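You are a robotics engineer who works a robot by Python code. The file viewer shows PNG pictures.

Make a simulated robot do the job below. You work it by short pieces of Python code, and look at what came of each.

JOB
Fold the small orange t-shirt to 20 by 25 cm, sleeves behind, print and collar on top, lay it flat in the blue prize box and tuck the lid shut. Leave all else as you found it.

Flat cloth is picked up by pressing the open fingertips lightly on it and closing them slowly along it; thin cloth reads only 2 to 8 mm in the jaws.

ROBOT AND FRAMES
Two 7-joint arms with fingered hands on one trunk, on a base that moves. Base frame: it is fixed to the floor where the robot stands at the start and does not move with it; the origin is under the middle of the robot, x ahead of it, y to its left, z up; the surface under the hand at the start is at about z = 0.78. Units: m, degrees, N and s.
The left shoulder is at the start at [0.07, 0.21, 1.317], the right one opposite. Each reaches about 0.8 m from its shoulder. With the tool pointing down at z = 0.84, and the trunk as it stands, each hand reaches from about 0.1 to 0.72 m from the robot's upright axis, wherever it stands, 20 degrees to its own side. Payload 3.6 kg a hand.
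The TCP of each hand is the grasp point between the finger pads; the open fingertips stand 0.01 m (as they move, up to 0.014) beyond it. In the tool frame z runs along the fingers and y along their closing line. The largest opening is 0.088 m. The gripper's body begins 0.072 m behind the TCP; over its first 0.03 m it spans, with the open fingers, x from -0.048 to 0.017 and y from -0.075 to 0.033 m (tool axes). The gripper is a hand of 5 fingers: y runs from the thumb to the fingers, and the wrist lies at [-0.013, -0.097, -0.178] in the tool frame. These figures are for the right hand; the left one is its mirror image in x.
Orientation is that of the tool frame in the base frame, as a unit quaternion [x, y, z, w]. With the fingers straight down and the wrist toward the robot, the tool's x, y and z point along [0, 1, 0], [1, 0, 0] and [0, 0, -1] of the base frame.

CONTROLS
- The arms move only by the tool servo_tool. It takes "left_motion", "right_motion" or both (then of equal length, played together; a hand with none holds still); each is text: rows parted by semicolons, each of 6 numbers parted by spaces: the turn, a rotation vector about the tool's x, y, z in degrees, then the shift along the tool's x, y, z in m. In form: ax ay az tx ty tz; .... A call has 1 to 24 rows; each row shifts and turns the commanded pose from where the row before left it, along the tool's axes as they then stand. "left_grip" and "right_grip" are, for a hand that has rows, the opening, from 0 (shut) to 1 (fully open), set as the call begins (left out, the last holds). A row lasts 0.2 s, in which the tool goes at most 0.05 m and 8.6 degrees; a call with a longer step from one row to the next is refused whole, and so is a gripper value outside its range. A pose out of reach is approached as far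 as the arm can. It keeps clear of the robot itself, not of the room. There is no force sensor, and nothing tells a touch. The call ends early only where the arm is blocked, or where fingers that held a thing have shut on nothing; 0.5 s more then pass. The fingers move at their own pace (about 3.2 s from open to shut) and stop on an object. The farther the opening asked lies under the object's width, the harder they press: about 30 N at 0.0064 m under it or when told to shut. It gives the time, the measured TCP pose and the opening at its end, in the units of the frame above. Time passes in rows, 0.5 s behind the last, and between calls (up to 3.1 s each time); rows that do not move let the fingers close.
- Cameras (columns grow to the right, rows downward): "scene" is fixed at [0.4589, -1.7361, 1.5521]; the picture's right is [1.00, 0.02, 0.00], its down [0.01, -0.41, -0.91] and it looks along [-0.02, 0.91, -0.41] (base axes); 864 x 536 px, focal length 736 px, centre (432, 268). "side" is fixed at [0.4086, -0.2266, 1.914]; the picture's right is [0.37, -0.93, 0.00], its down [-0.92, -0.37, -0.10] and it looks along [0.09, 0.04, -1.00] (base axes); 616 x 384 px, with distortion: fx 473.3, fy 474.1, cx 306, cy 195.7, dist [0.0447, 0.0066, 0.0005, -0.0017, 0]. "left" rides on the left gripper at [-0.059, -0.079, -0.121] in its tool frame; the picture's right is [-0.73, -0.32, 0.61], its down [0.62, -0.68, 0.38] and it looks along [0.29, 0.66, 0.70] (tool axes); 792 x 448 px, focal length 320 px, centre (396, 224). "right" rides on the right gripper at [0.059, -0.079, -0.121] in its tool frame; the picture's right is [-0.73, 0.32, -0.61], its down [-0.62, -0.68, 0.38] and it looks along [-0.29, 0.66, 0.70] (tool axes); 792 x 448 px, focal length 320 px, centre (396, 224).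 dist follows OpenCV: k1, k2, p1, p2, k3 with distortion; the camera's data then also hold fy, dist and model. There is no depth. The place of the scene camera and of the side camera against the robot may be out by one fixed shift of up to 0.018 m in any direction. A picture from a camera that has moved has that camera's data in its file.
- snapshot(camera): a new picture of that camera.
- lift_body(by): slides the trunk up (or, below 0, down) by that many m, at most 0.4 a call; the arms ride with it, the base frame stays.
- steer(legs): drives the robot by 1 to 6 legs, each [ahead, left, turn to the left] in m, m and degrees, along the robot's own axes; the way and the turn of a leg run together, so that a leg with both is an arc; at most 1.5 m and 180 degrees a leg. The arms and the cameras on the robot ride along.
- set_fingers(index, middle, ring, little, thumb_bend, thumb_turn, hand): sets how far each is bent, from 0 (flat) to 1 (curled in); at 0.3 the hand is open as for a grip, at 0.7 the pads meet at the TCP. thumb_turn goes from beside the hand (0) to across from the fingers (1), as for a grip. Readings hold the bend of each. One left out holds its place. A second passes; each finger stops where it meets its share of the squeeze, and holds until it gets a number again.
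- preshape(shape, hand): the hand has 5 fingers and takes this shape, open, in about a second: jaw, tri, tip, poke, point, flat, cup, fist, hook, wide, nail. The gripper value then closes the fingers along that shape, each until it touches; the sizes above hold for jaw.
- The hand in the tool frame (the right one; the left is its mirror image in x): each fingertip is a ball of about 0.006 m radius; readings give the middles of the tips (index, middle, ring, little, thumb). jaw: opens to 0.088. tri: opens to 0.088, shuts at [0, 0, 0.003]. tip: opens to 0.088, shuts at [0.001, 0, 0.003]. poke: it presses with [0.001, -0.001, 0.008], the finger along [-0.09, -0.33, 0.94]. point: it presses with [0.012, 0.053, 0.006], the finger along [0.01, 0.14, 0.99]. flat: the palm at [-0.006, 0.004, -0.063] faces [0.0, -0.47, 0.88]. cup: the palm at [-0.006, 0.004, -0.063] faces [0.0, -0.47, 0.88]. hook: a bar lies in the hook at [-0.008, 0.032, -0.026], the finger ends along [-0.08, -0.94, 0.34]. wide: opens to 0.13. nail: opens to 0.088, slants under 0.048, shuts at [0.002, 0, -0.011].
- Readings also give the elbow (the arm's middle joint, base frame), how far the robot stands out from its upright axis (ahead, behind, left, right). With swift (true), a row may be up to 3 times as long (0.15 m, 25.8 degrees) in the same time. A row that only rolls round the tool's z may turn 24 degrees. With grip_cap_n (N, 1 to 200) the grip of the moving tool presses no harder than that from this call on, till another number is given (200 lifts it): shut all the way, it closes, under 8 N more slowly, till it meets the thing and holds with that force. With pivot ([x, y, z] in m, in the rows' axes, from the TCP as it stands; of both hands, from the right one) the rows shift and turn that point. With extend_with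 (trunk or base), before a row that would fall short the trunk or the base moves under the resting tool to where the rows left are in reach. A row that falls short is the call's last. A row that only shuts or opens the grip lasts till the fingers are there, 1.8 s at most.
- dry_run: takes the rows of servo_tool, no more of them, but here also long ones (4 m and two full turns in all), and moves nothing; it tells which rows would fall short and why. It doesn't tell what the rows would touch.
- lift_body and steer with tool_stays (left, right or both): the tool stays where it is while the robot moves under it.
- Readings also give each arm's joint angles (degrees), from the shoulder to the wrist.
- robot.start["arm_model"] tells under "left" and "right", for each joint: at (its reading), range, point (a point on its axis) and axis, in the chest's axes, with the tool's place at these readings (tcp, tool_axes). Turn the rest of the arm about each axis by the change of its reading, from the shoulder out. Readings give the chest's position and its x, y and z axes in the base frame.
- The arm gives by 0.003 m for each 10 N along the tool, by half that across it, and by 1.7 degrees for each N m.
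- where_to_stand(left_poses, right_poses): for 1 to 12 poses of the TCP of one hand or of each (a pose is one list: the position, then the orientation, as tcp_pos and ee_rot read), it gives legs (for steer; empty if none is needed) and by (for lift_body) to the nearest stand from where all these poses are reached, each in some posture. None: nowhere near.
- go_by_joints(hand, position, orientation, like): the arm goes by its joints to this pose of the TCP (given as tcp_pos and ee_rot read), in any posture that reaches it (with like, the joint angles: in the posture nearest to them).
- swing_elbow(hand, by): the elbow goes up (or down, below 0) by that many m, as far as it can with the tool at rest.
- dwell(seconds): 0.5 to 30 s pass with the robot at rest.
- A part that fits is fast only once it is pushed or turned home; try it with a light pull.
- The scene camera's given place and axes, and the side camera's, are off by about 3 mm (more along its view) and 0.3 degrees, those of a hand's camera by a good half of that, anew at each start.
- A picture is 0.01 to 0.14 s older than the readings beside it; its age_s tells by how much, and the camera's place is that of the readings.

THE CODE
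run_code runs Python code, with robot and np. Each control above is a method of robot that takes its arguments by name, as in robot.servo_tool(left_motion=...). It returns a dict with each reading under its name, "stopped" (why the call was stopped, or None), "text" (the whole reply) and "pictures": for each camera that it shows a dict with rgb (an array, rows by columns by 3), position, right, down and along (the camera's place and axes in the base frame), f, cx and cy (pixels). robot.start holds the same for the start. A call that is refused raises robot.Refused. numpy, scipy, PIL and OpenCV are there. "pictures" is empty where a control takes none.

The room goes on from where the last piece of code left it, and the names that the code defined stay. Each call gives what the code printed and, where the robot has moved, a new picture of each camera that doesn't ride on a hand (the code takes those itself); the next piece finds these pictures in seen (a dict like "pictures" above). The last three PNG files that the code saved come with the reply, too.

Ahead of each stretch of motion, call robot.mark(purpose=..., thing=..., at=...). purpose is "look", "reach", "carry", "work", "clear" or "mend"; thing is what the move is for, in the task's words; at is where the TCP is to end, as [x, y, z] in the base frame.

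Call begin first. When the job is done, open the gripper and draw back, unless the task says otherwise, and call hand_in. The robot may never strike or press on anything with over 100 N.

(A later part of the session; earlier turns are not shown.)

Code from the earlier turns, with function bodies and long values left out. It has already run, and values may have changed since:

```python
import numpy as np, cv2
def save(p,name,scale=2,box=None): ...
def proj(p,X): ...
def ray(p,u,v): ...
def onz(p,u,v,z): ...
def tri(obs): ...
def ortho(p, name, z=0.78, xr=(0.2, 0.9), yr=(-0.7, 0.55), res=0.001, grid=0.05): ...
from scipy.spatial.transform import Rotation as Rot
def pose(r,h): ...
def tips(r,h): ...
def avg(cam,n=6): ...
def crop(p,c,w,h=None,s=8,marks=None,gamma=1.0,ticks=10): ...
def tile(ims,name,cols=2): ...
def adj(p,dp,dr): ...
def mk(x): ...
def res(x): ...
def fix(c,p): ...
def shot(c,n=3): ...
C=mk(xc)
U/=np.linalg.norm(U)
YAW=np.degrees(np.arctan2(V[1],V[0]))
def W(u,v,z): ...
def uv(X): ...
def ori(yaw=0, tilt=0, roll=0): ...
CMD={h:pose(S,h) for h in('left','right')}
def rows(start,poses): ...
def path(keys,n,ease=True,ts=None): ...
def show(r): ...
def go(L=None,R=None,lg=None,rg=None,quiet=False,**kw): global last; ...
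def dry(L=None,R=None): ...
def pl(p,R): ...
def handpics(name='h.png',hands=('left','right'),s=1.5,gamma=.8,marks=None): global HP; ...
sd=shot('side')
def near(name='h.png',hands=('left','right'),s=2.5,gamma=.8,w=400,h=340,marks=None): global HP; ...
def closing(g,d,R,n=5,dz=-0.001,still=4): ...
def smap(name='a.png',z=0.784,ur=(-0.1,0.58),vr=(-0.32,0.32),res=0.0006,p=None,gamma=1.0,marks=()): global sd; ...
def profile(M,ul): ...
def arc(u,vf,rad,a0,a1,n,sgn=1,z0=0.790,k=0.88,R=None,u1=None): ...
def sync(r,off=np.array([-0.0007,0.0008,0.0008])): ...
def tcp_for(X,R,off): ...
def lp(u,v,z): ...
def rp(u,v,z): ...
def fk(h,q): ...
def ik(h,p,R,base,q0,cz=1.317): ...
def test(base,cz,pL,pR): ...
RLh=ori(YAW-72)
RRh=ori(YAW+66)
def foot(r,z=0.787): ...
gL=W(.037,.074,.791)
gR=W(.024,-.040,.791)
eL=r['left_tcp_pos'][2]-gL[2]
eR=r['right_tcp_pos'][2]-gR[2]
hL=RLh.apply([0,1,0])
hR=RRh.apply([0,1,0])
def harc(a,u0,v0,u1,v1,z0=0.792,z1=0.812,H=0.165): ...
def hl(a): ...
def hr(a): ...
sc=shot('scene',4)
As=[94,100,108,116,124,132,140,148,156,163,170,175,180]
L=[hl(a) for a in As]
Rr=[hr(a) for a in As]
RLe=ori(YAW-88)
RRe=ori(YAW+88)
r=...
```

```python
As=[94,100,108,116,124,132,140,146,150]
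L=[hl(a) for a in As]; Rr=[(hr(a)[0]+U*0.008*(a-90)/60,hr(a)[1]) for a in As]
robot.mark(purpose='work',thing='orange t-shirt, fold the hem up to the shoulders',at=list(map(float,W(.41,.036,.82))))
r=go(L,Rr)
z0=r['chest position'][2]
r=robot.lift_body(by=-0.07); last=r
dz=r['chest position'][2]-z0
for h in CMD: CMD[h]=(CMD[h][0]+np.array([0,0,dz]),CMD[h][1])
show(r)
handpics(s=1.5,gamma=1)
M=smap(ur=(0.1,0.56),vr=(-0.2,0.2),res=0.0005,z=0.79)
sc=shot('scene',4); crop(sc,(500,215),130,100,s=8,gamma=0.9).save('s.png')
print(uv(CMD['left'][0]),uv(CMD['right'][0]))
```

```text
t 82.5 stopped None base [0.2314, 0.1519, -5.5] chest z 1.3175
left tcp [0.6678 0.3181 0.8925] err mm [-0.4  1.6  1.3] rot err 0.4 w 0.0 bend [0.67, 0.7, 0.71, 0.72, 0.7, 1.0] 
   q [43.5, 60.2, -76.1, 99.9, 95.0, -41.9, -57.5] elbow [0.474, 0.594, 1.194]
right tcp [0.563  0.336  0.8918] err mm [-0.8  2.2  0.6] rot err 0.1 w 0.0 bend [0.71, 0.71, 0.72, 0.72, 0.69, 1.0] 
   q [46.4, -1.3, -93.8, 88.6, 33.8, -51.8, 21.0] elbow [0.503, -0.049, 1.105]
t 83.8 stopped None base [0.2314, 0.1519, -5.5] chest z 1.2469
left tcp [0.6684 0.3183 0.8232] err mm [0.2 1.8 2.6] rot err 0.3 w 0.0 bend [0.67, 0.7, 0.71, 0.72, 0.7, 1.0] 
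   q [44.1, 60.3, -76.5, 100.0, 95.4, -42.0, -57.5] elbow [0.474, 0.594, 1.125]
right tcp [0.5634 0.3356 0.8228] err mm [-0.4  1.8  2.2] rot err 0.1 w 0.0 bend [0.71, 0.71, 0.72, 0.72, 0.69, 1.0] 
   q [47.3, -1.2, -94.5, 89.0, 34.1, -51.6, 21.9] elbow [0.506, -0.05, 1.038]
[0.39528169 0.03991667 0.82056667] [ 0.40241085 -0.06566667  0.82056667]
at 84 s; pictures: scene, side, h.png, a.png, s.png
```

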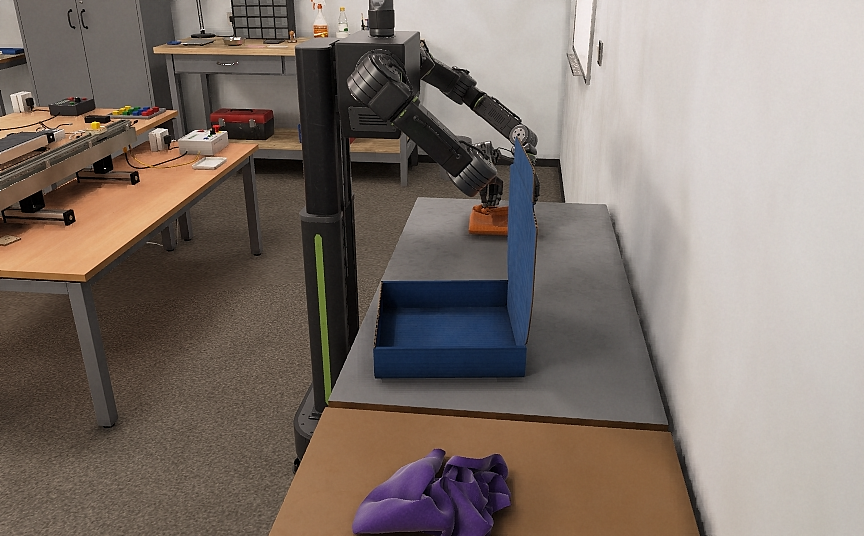

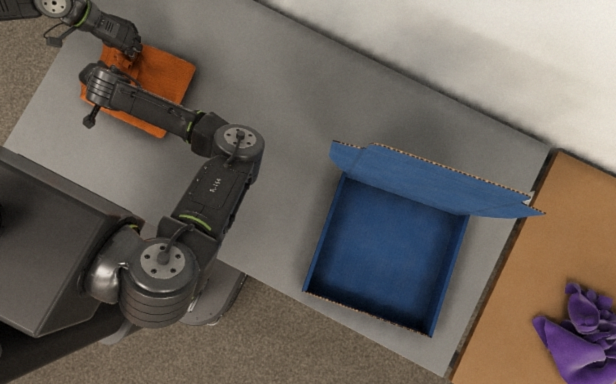

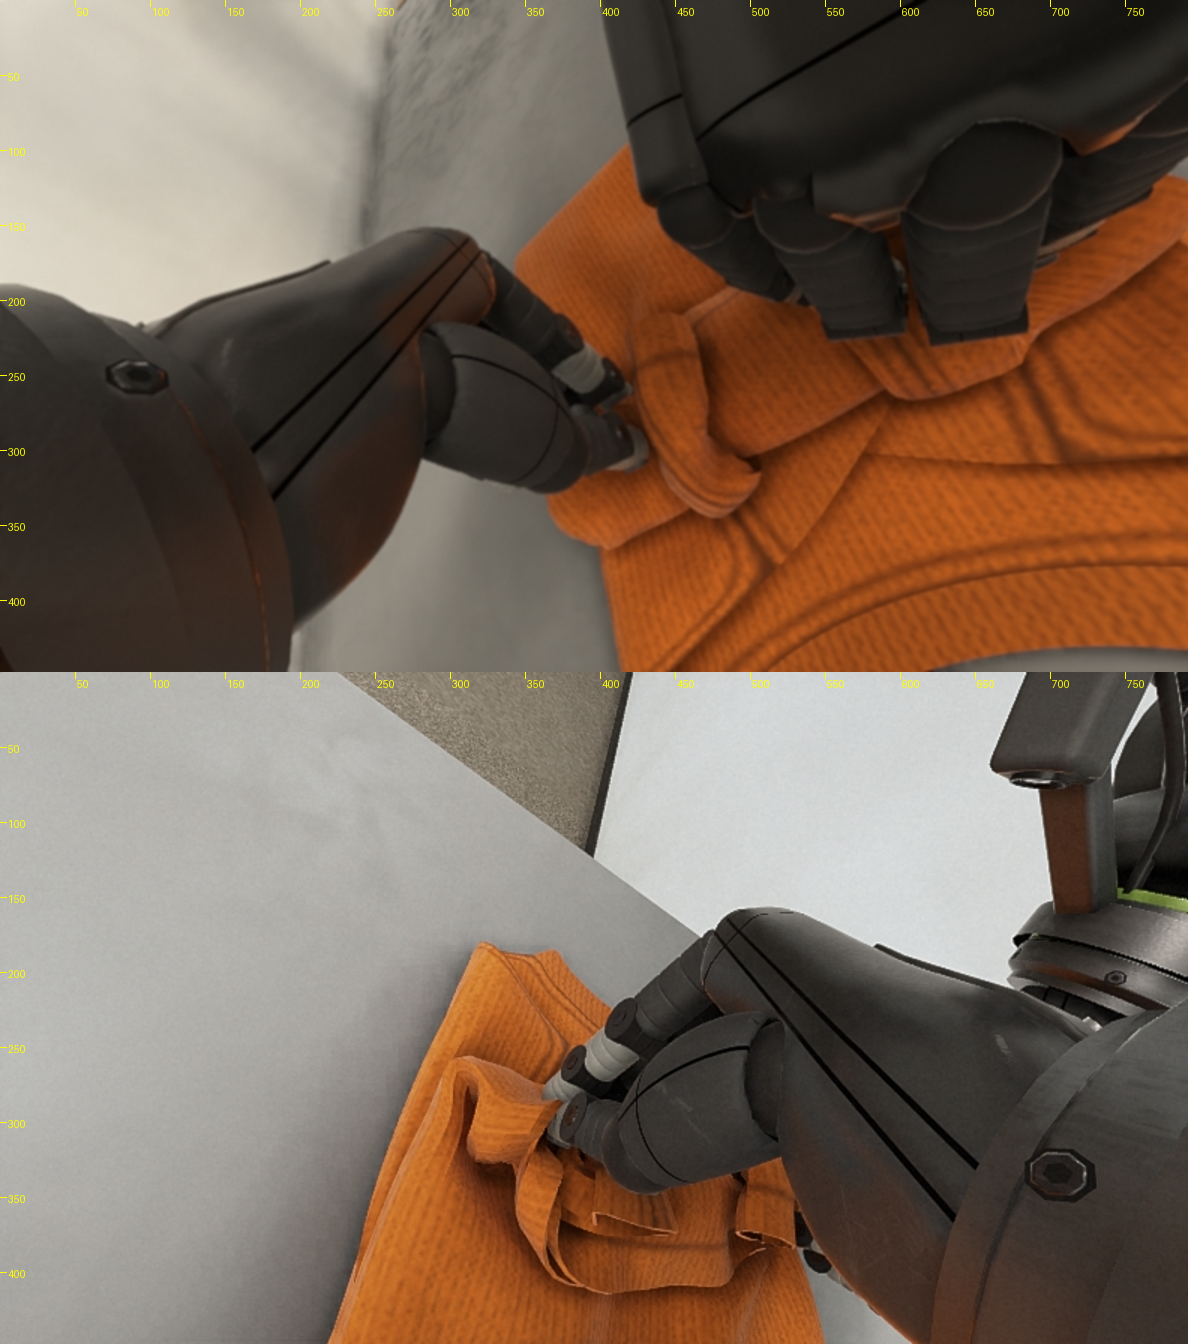

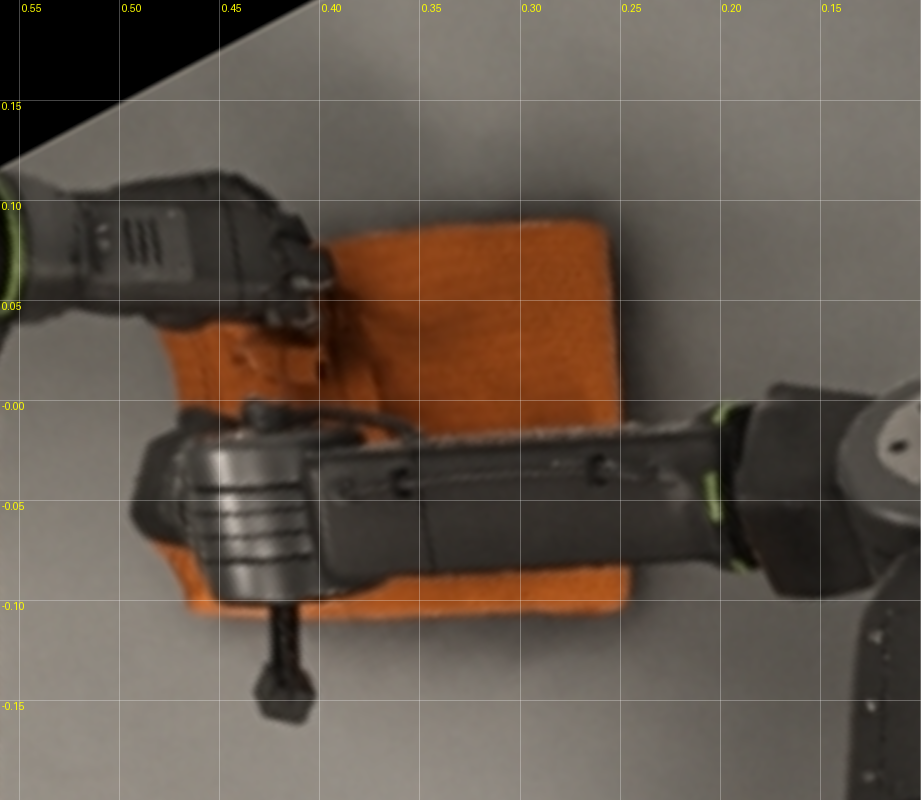

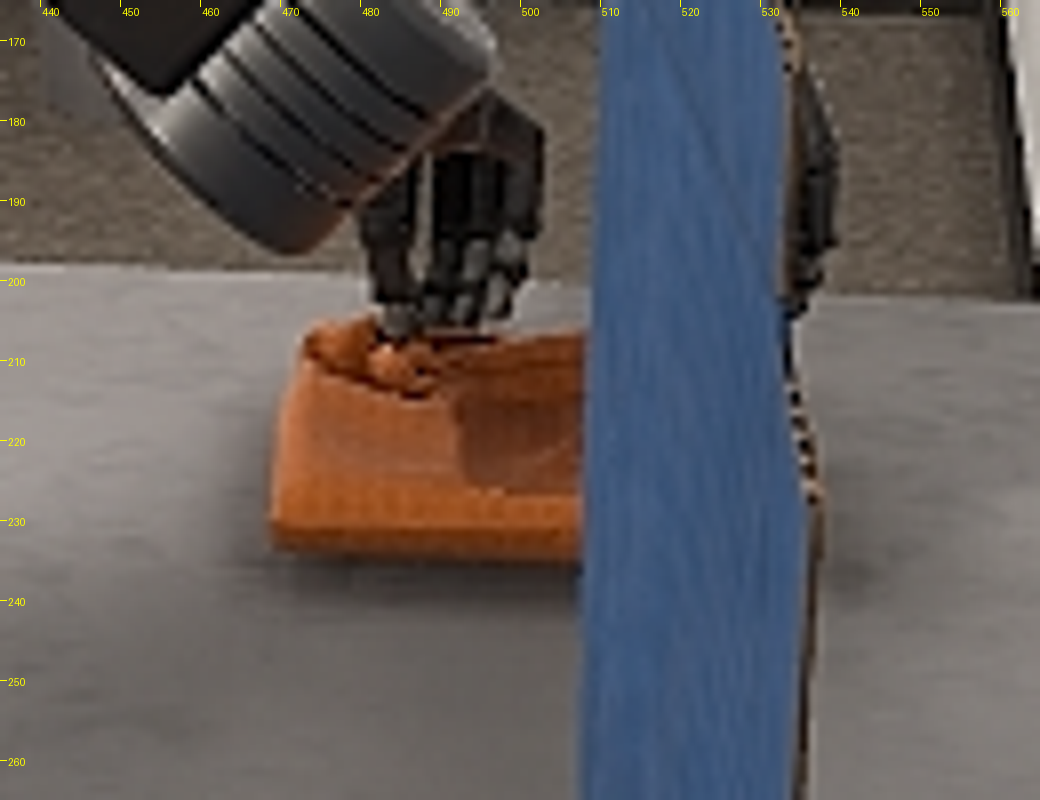

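```python
RLm=ori(YAW-78); RRm=ori(YAW+74)
L=path([CMD['left'],(W(.375,.04,.895),CMD['left'][1]),(W(.315,.041,.958),RLm),(W(.262,.042,.982),RLm),(W(.258,.042,.962),RLm)],15)
Rr=path([CMD['right'],(W(.382,-.065,.90),CMD['right'][1]),(W(.32,-.064,.968),RRm),(W(.264,-.063,.995),RRm),(W(.26,-.063,.976),RRm)],15)
rr=dry(L,Rr)
for k in (5,9,14):
    q,e,o=ik('right',*Rr[k],(.2314,.1519,-5.5),last['right_joint angles'],1.247); print(q.round(0),(Rot.from_euler('z',-5.5,degrees=True).apply(o[3][0])+[.2314,.1519,1.247]).round(3))
if 'every row' in rr['text']:
    robot.mark(purpose='mend',thing='orange t-shirt, set the cross fold to 25 cm',at=list(map(float,L[-1][0])))
    r=go(L,Rr)
    M=smap(ur=(0.1,0.56),vr=(-0.2,0.2),res=0.0005,z=0.79)
```

```text
every row is in reach
left fingertips at the last pose, as now bent (base frame): [[0.652, 0.176, 0.96], [0.667, 0.18, 0.96], [0.68, 0.184, 0.963], [0.692, 0.185, 0.974], [0.656, 0.191, 0.961]]
right fingertips at the last pose, as now bent (base frame): [[0.546, 0.196, 0.974], [0.56, 0.19, 0.973], [0.573, 0.184, 0.977], [0.585, 0.18, 0.987], [0.55, 0.188, 0.975]]
[ 55.   4. -89. 105.  41. -63.  25.] [ 0.53 -0.08  1.07]
[ 60.  15. -84. 121.  46. -70.  29.] [ 0.538 -0.137  1.098]
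[ 61.  25. -83. 129.  49. -68.  27.] [ 0.522 -0.192  1.109]
t 87.3 stopped None base [0.2314, 0.1519, -5.5] chest z 1.2475
left tcp [0.657  0.1805 0.964 ] err mm [-0.1  0.8  2. ] rot err 0.4 w 0.0 bend [0.67, 0.7, 0.71, 0.72, 0.7, 1.0] 
   q [59.9, 48.9, -74.7, 118.0, 77.8, -55.6, -14.2] elbow [0.539, 0.547, 1.143]
right tcp [0.5523 0.1931 0.9779] err mm [-0.5  1.3  1.9] rot err 0.4 w 0.0 bend [0.71, 0.71, 0.72, 0.72, 0.69, 1.0] 
   q [62.2, 24.9, -84.4, 129.5, 49.4, -67.6, 28.7] elbow [0.527, -0.191, 1.115]
at 88 s; pictures: scene, side, a.png
```

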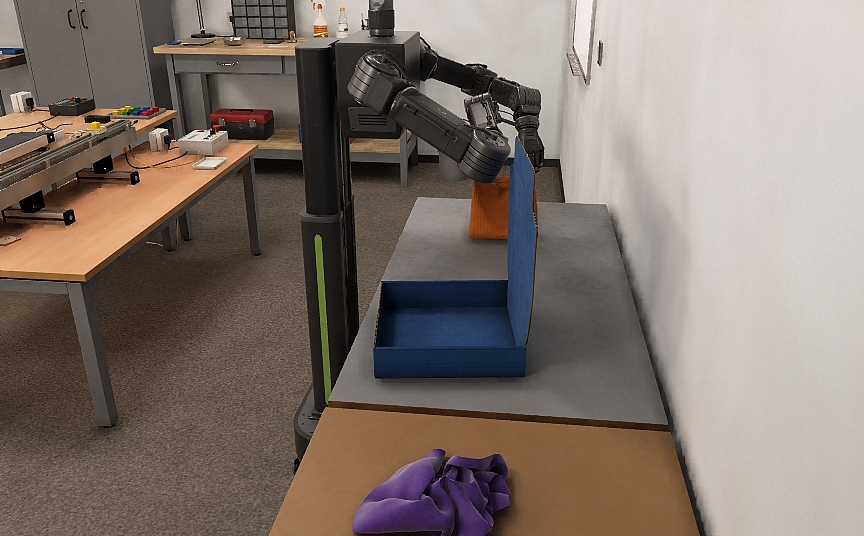

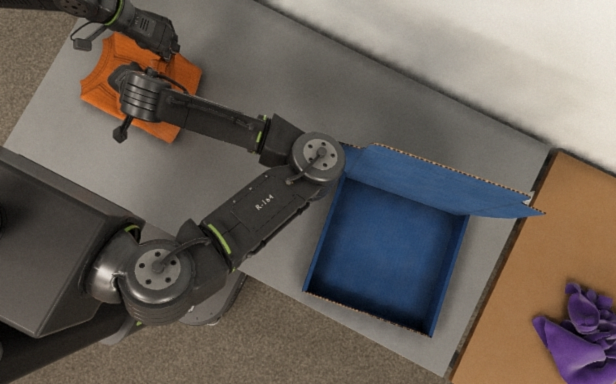

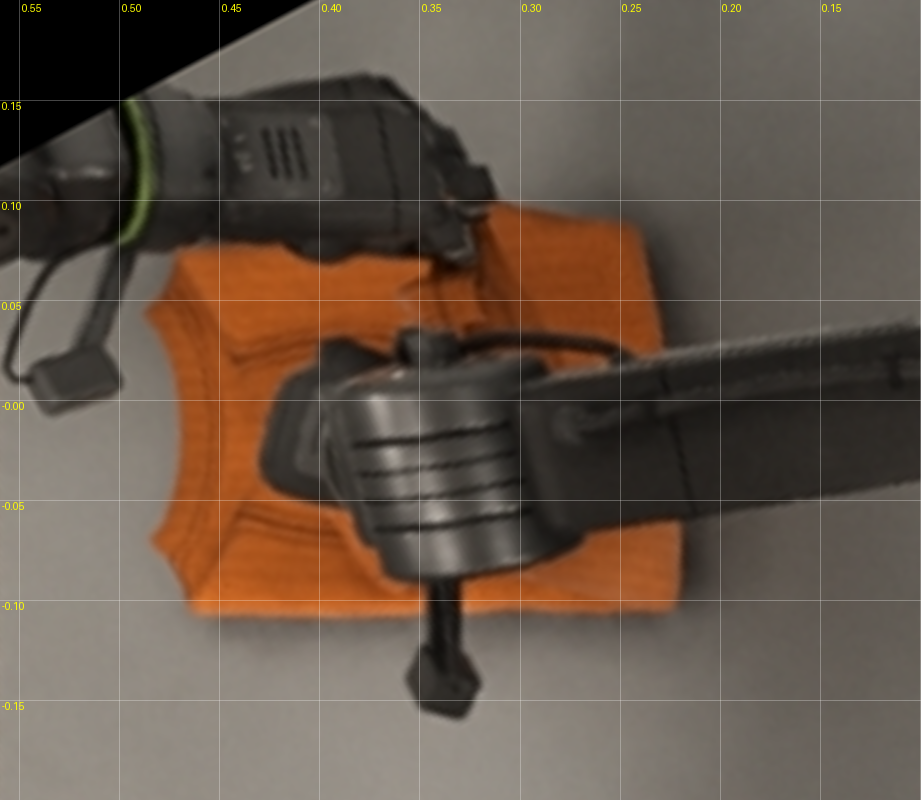

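```python
def ap(a,rad,v): return W(.235+rad*np.cos(np.radians(a)),v,.80+rad*np.sin(np.radians(a)))
RLe=ori(YAW-82); RRe=ori(YAW+78)
L=path([CMD['left'],(ap(66,.146,.041),RLm),(ap(48,.144,.04),ori(YAW-80)),(ap(28,.145,.039),RLe),(ap(8,.15,.038),RLe)],13)
Rr=path([CMD['right'],(ap(66,.165,-.064),RRm),(ap(48,.163,-.066),ori(YAW+76)),(ap(28,.164,-.068),RRe),(ap(7,.169,-.07),RRe)],13)
robot.mark(purpose='work',thing='orange t-shirt, lay the hem on the shoulders',at=list(map(float,L[-1][0])))
r=go(L,Rr)
M=smap(ur=(0.1,0.56),vr=(-0.2,0.2),res=0.0005,z=0.79)
near(gamma=1)
def dif(a,b,c,w,h): 
    return tile([crop(a,c,w,h,s=3.5,ticks=50),crop(b,c,w,h,s=3.5,ticks=50)],'s.png')
dif(C['side'],sd,(425,235),270,220)
```

```text
t 91.0 stopped None base [0.2314, 0.1519, -5.5] chest z 1.2471
left tcp [0.6644 0.3067 0.823 ] err mm [-0.8  1.7  2.1] rot err 0.4 w 0.0 bend [0.67, 0.7, 0.71, 0.72, 0.7, 1.0] 
   q [44.5, 58.9, -77.1, 100.1, 94.7, -42.6, -57.0] elbow [0.479, 0.589, 1.122]
right tcp [0.5586 0.3363 0.8223] err mm [-1.   1.8  1.7] rot err 0.3 w 0.0 bend [0.71, 0.71, 0.72, 0.72, 0.69, 1.0] 
   q [48.9, -1.4, -96.5, 89.0, 35.8, -50.2, 21.8] elbow [0.511, -0.05, 1.044]
at 91 s; pictures: scene, side, a.png, h.png, s.png
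```

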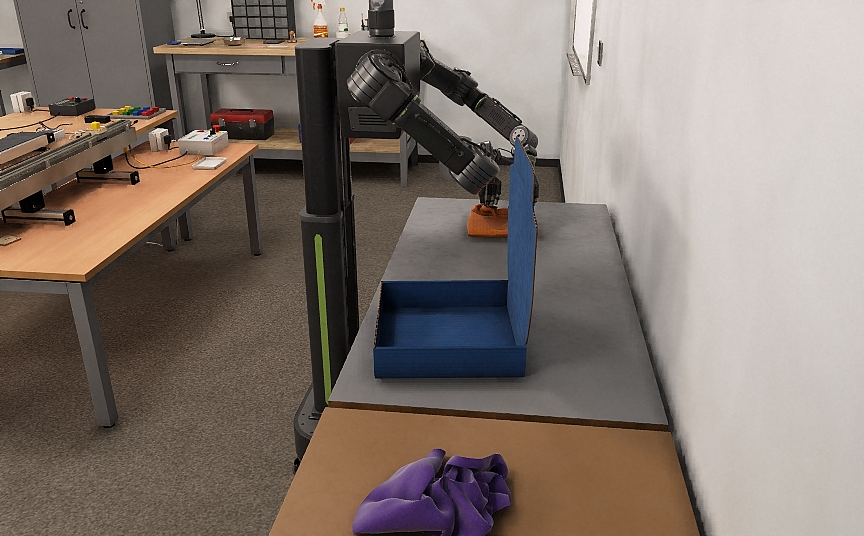

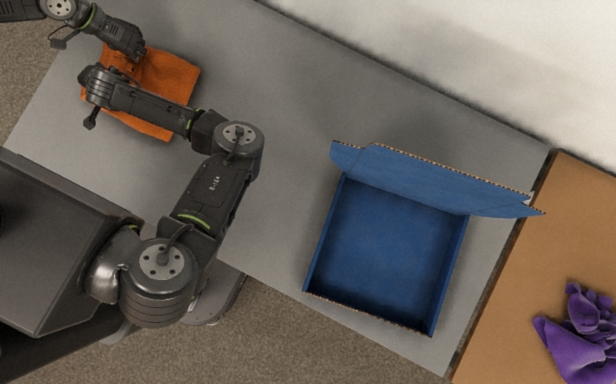

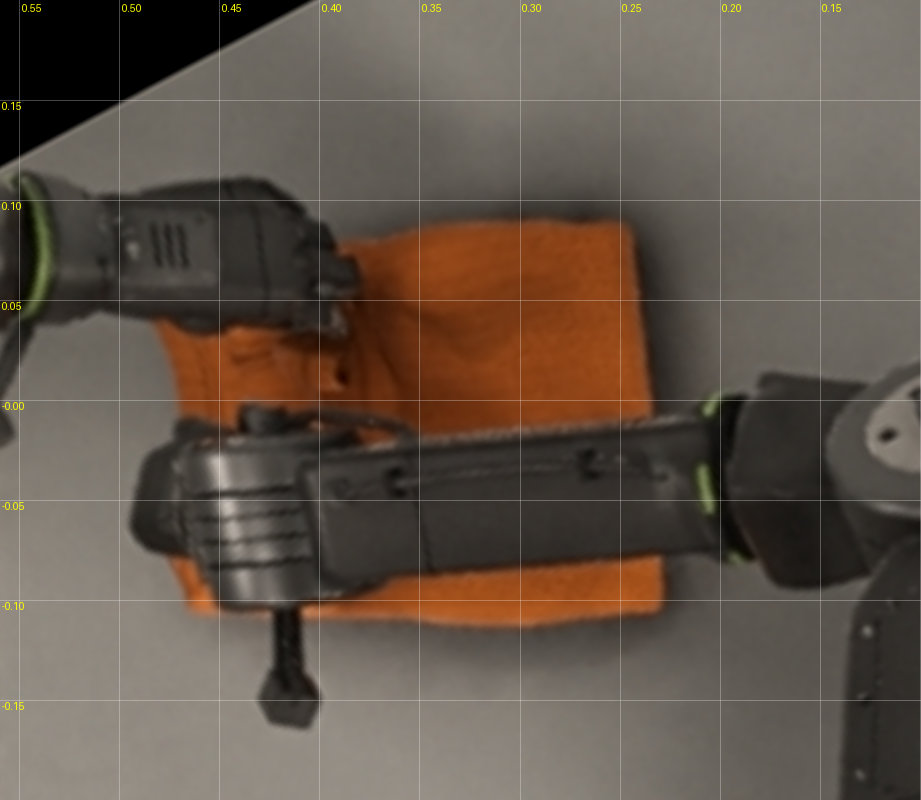

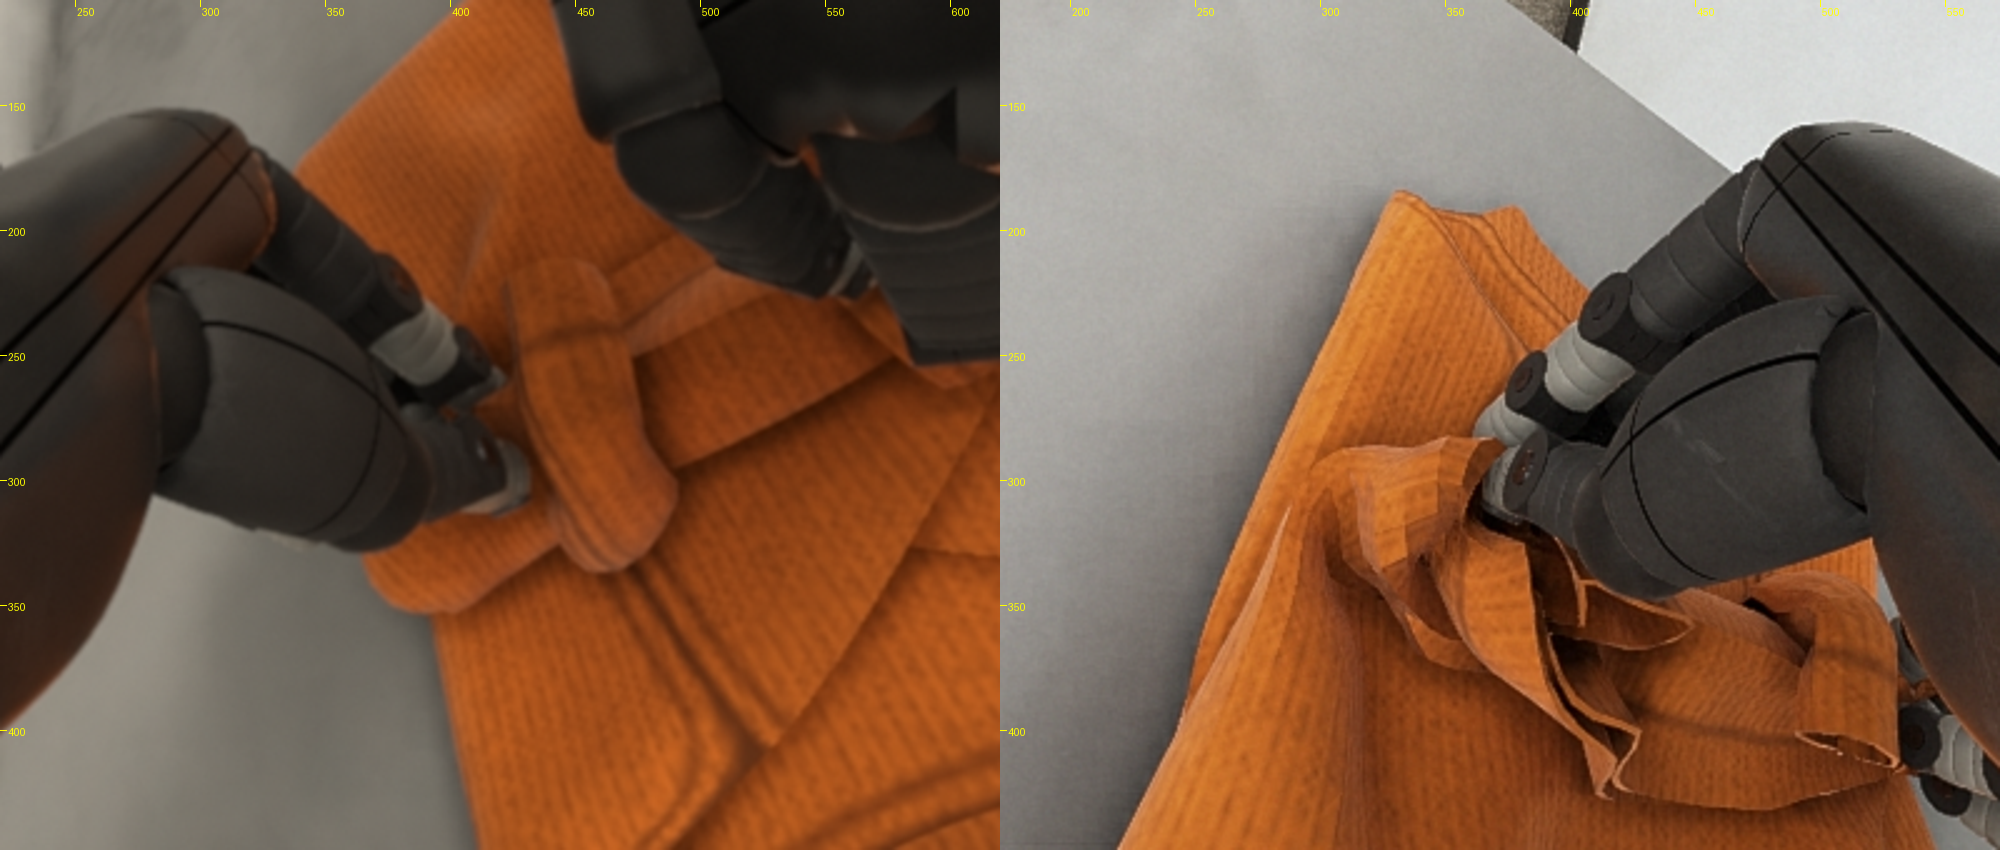

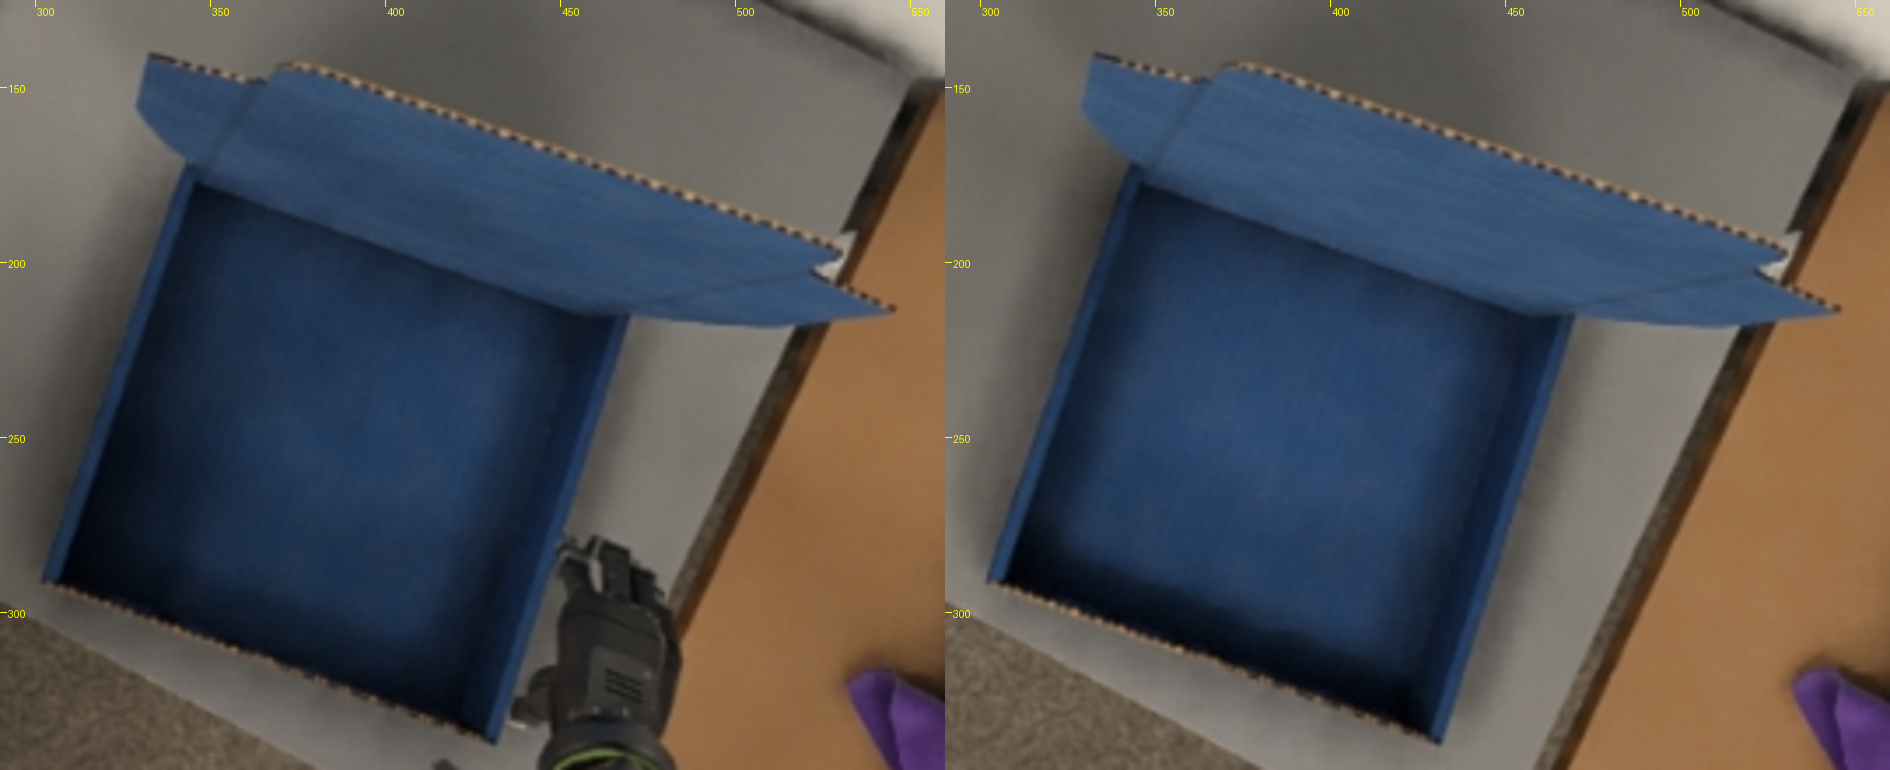

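```python
fo=np.array([0.002,0.0255,0.003]); to=np.array([0,-0.026,0.002])
RL=ori(YAW-86,-12); RRr=ori(YAW+84,15)
print(uv(tips(last,'left')[0]),uv(tips(last,'right')[4]))
a=lp(.383,.04,.8065); b=rp(.401,-.071,.8065)
L=path([CMD['left'],a],8,ease=False)+path([a,lp(.415,.042,.8045),lp(.447,.043,.8025),lp(.455,.043,.84)],14,ease=False,ts=[0,5,10,14])
Rr=path([CMD['right'],b],8,ease=False)+path([b,rp(.43,-.074,.8045),rp(.462,-.076,.8025),rp(.468,-.076,.84)],14,ease=False,ts=[0,5,10,14])
rr=dry(L,Rr)
if 'every row' in rr['text']:
    robot.mark(purpose='clear',thing='orange t-shirt, let the hem go and stroke it flat',at=list(map(float,L[-1][0])))
    r=go(L,Rr,lg=0.45,rg=0.45)
    M=smap(ur=(0.1,0.56),vr=(-0.2,0.2),res=0.0005,z=0.79)
    handpics(s=1.6,gamma=1)
    sc=shot('scene',4); crop(sc,(500,215),100,70,s=10,gamma=0.9).save('s.png')
```

```text
[0.3790572  0.03284663 0.81883055] [ 0.39801602 -0.07180761  0.8203006 ]
every row is in reach
left fingertips at the last pose, as now bent (base frame): [[0.67, 0.398, 0.845], [0.685, 0.4, 0.846], [0.699, 0.401, 0.849], [0.711, 0.398, 0.86], [0.675, 0.411, 0.849]]
right fingertips at the last pose, as now bent (base frame): [[0.558, 0.428, 0.847], [0.573, 0.425, 0.846], [0.586, 0.42, 0.85], [0.599, 0.416, 0.86], [0.563, 0.421, 0.846]]
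t 96.0 stopped None base [0.2314, 0.1519, -5.5] chest z 1.2474
left tcp [0.6745 0.4017 0.8506] err mm [-1.2  1.7  2.4] rot err 0.3 w 0.0399 bend [0.52, 0.52, 0.52, 0.52, 0.51, 1.0] 
   q [49.4, 66.8, -76.3, 100.1, 93.5, -55.4, -61.9] elbow [0.465, 0.613, 1.157]
right tcp [0.5643 0.4255 0.8501] err mm [-0.5  1.3  1.4] rot err 0.3 w 0.0398 bend [0.52, 0.52, 0.52, 0.52, 0.5, 1.0] 
   q [43.1, -10.2, -90.4, 77.1, 37.6, -35.9, 7.1] elbow [0.49, -0.001, 1.031]
at 96 s; pictures: scene, side, a.png, h.png, s.png
```

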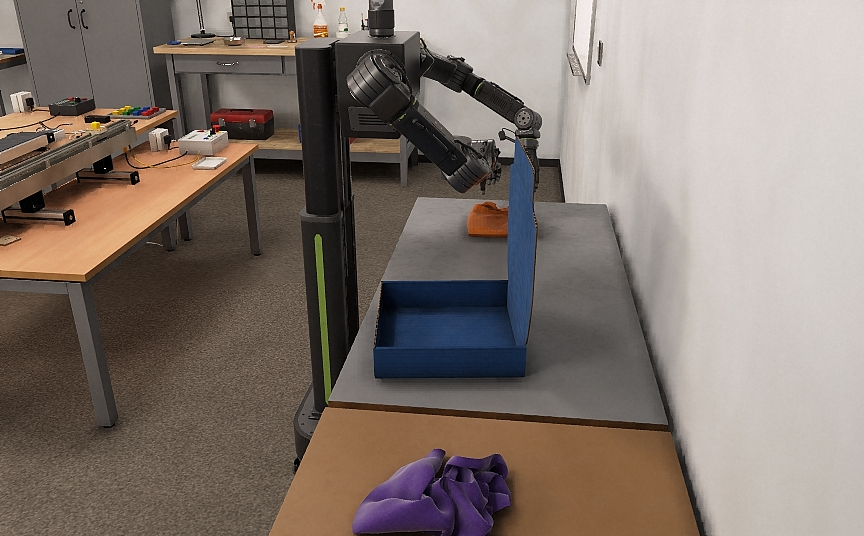

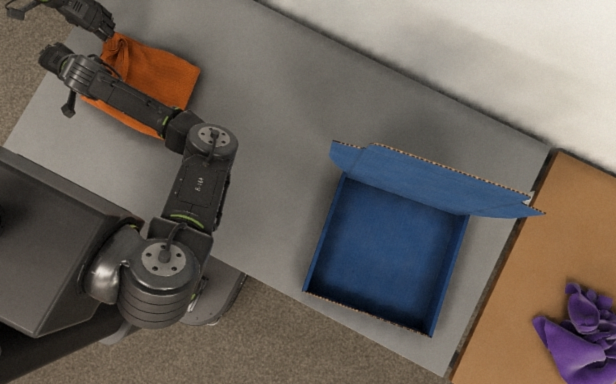

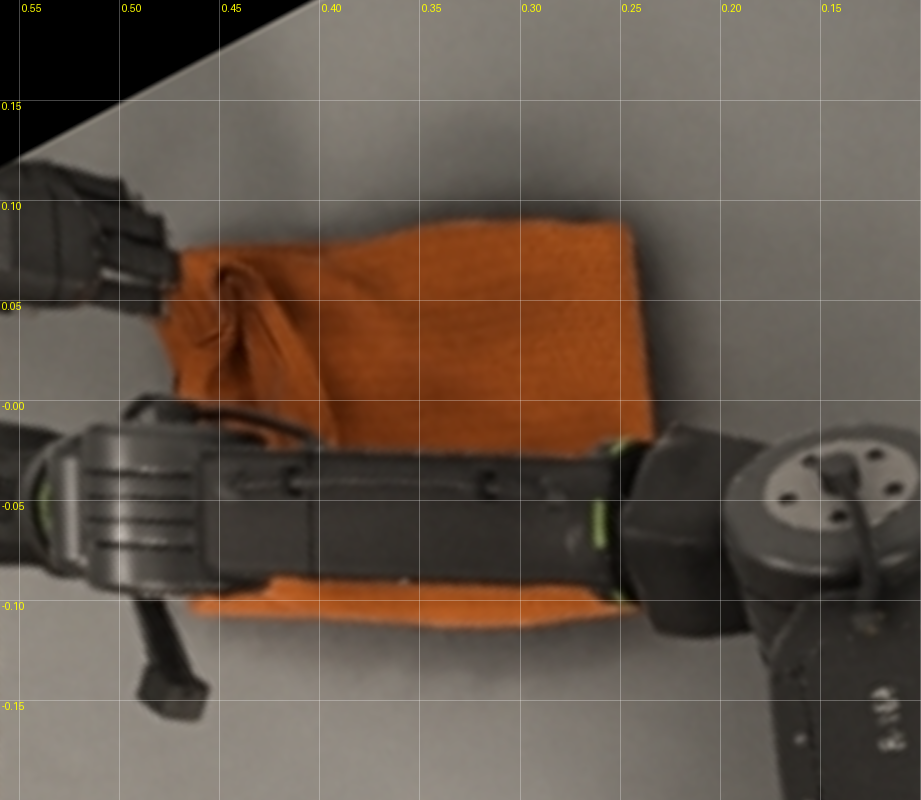

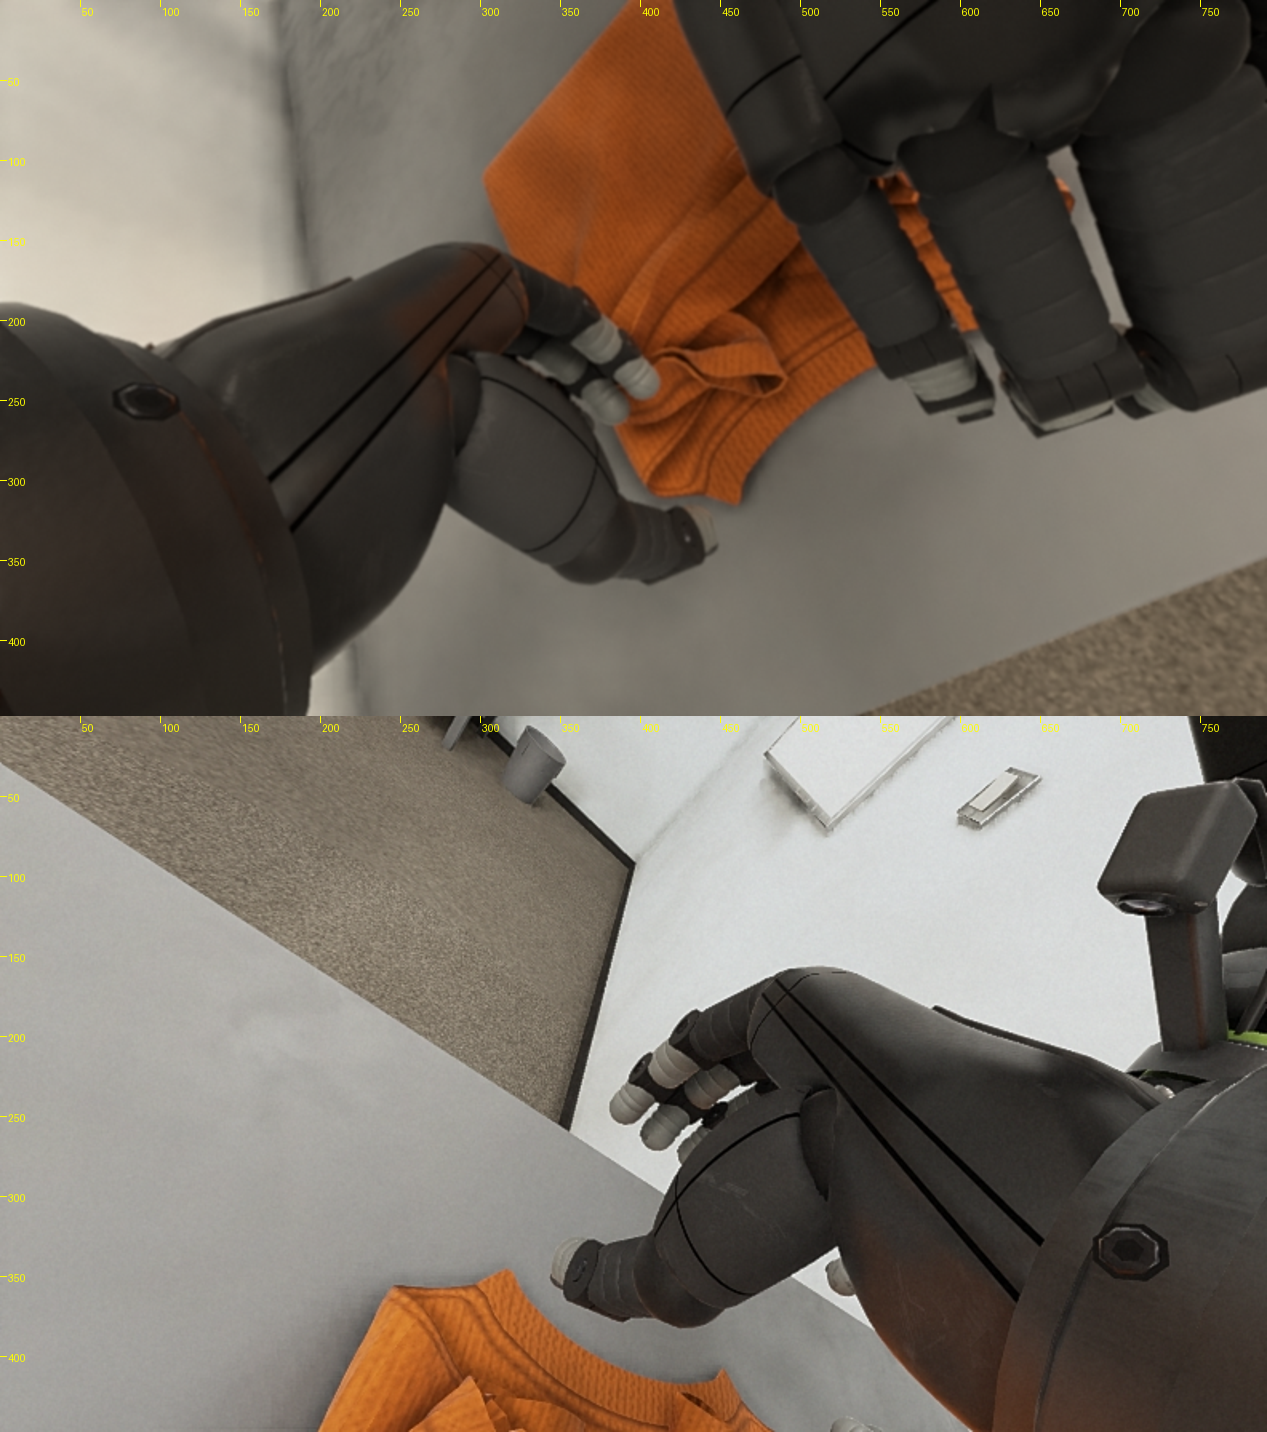

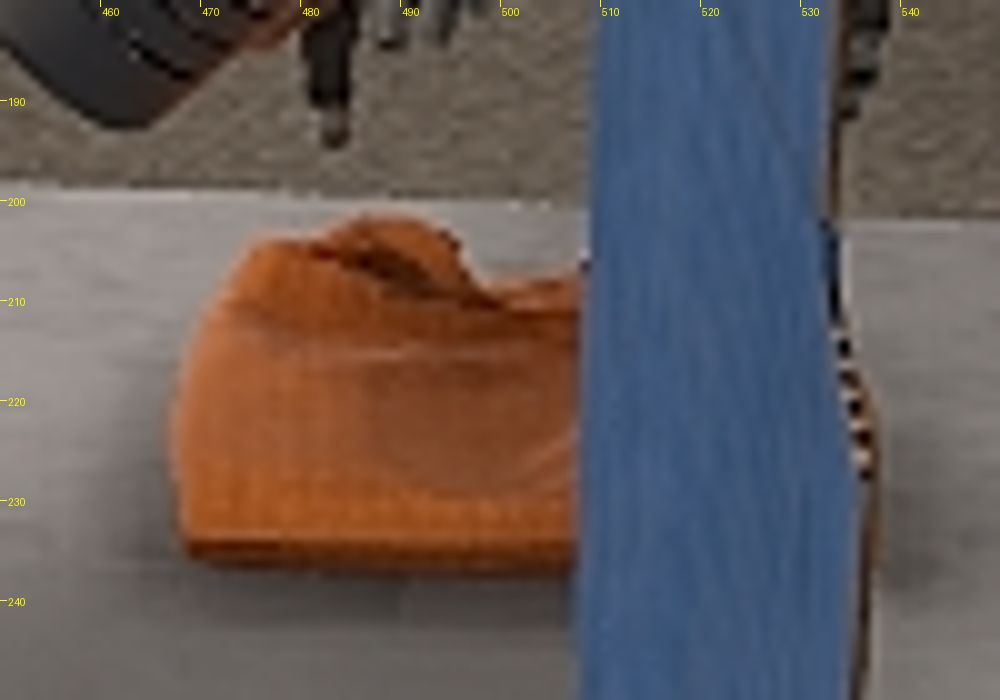

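```python
HP['left']=shot('left',6);HP['right']=shot('right',6); sc=shot('scene',10)
tile([crop(HP['left'],(450,200),240,240,s=3.6,ticks=20,gamma=.85),crop(sd,(115,65),70,70,s=12.3,gamma=.85),crop(HP['right'],(330,390),260,120,s=3.3,ticks=20),crop(sc,(490,210),50,30,s=17)],'s.png')
```

```text
at 96 s; pictures: s.png
```

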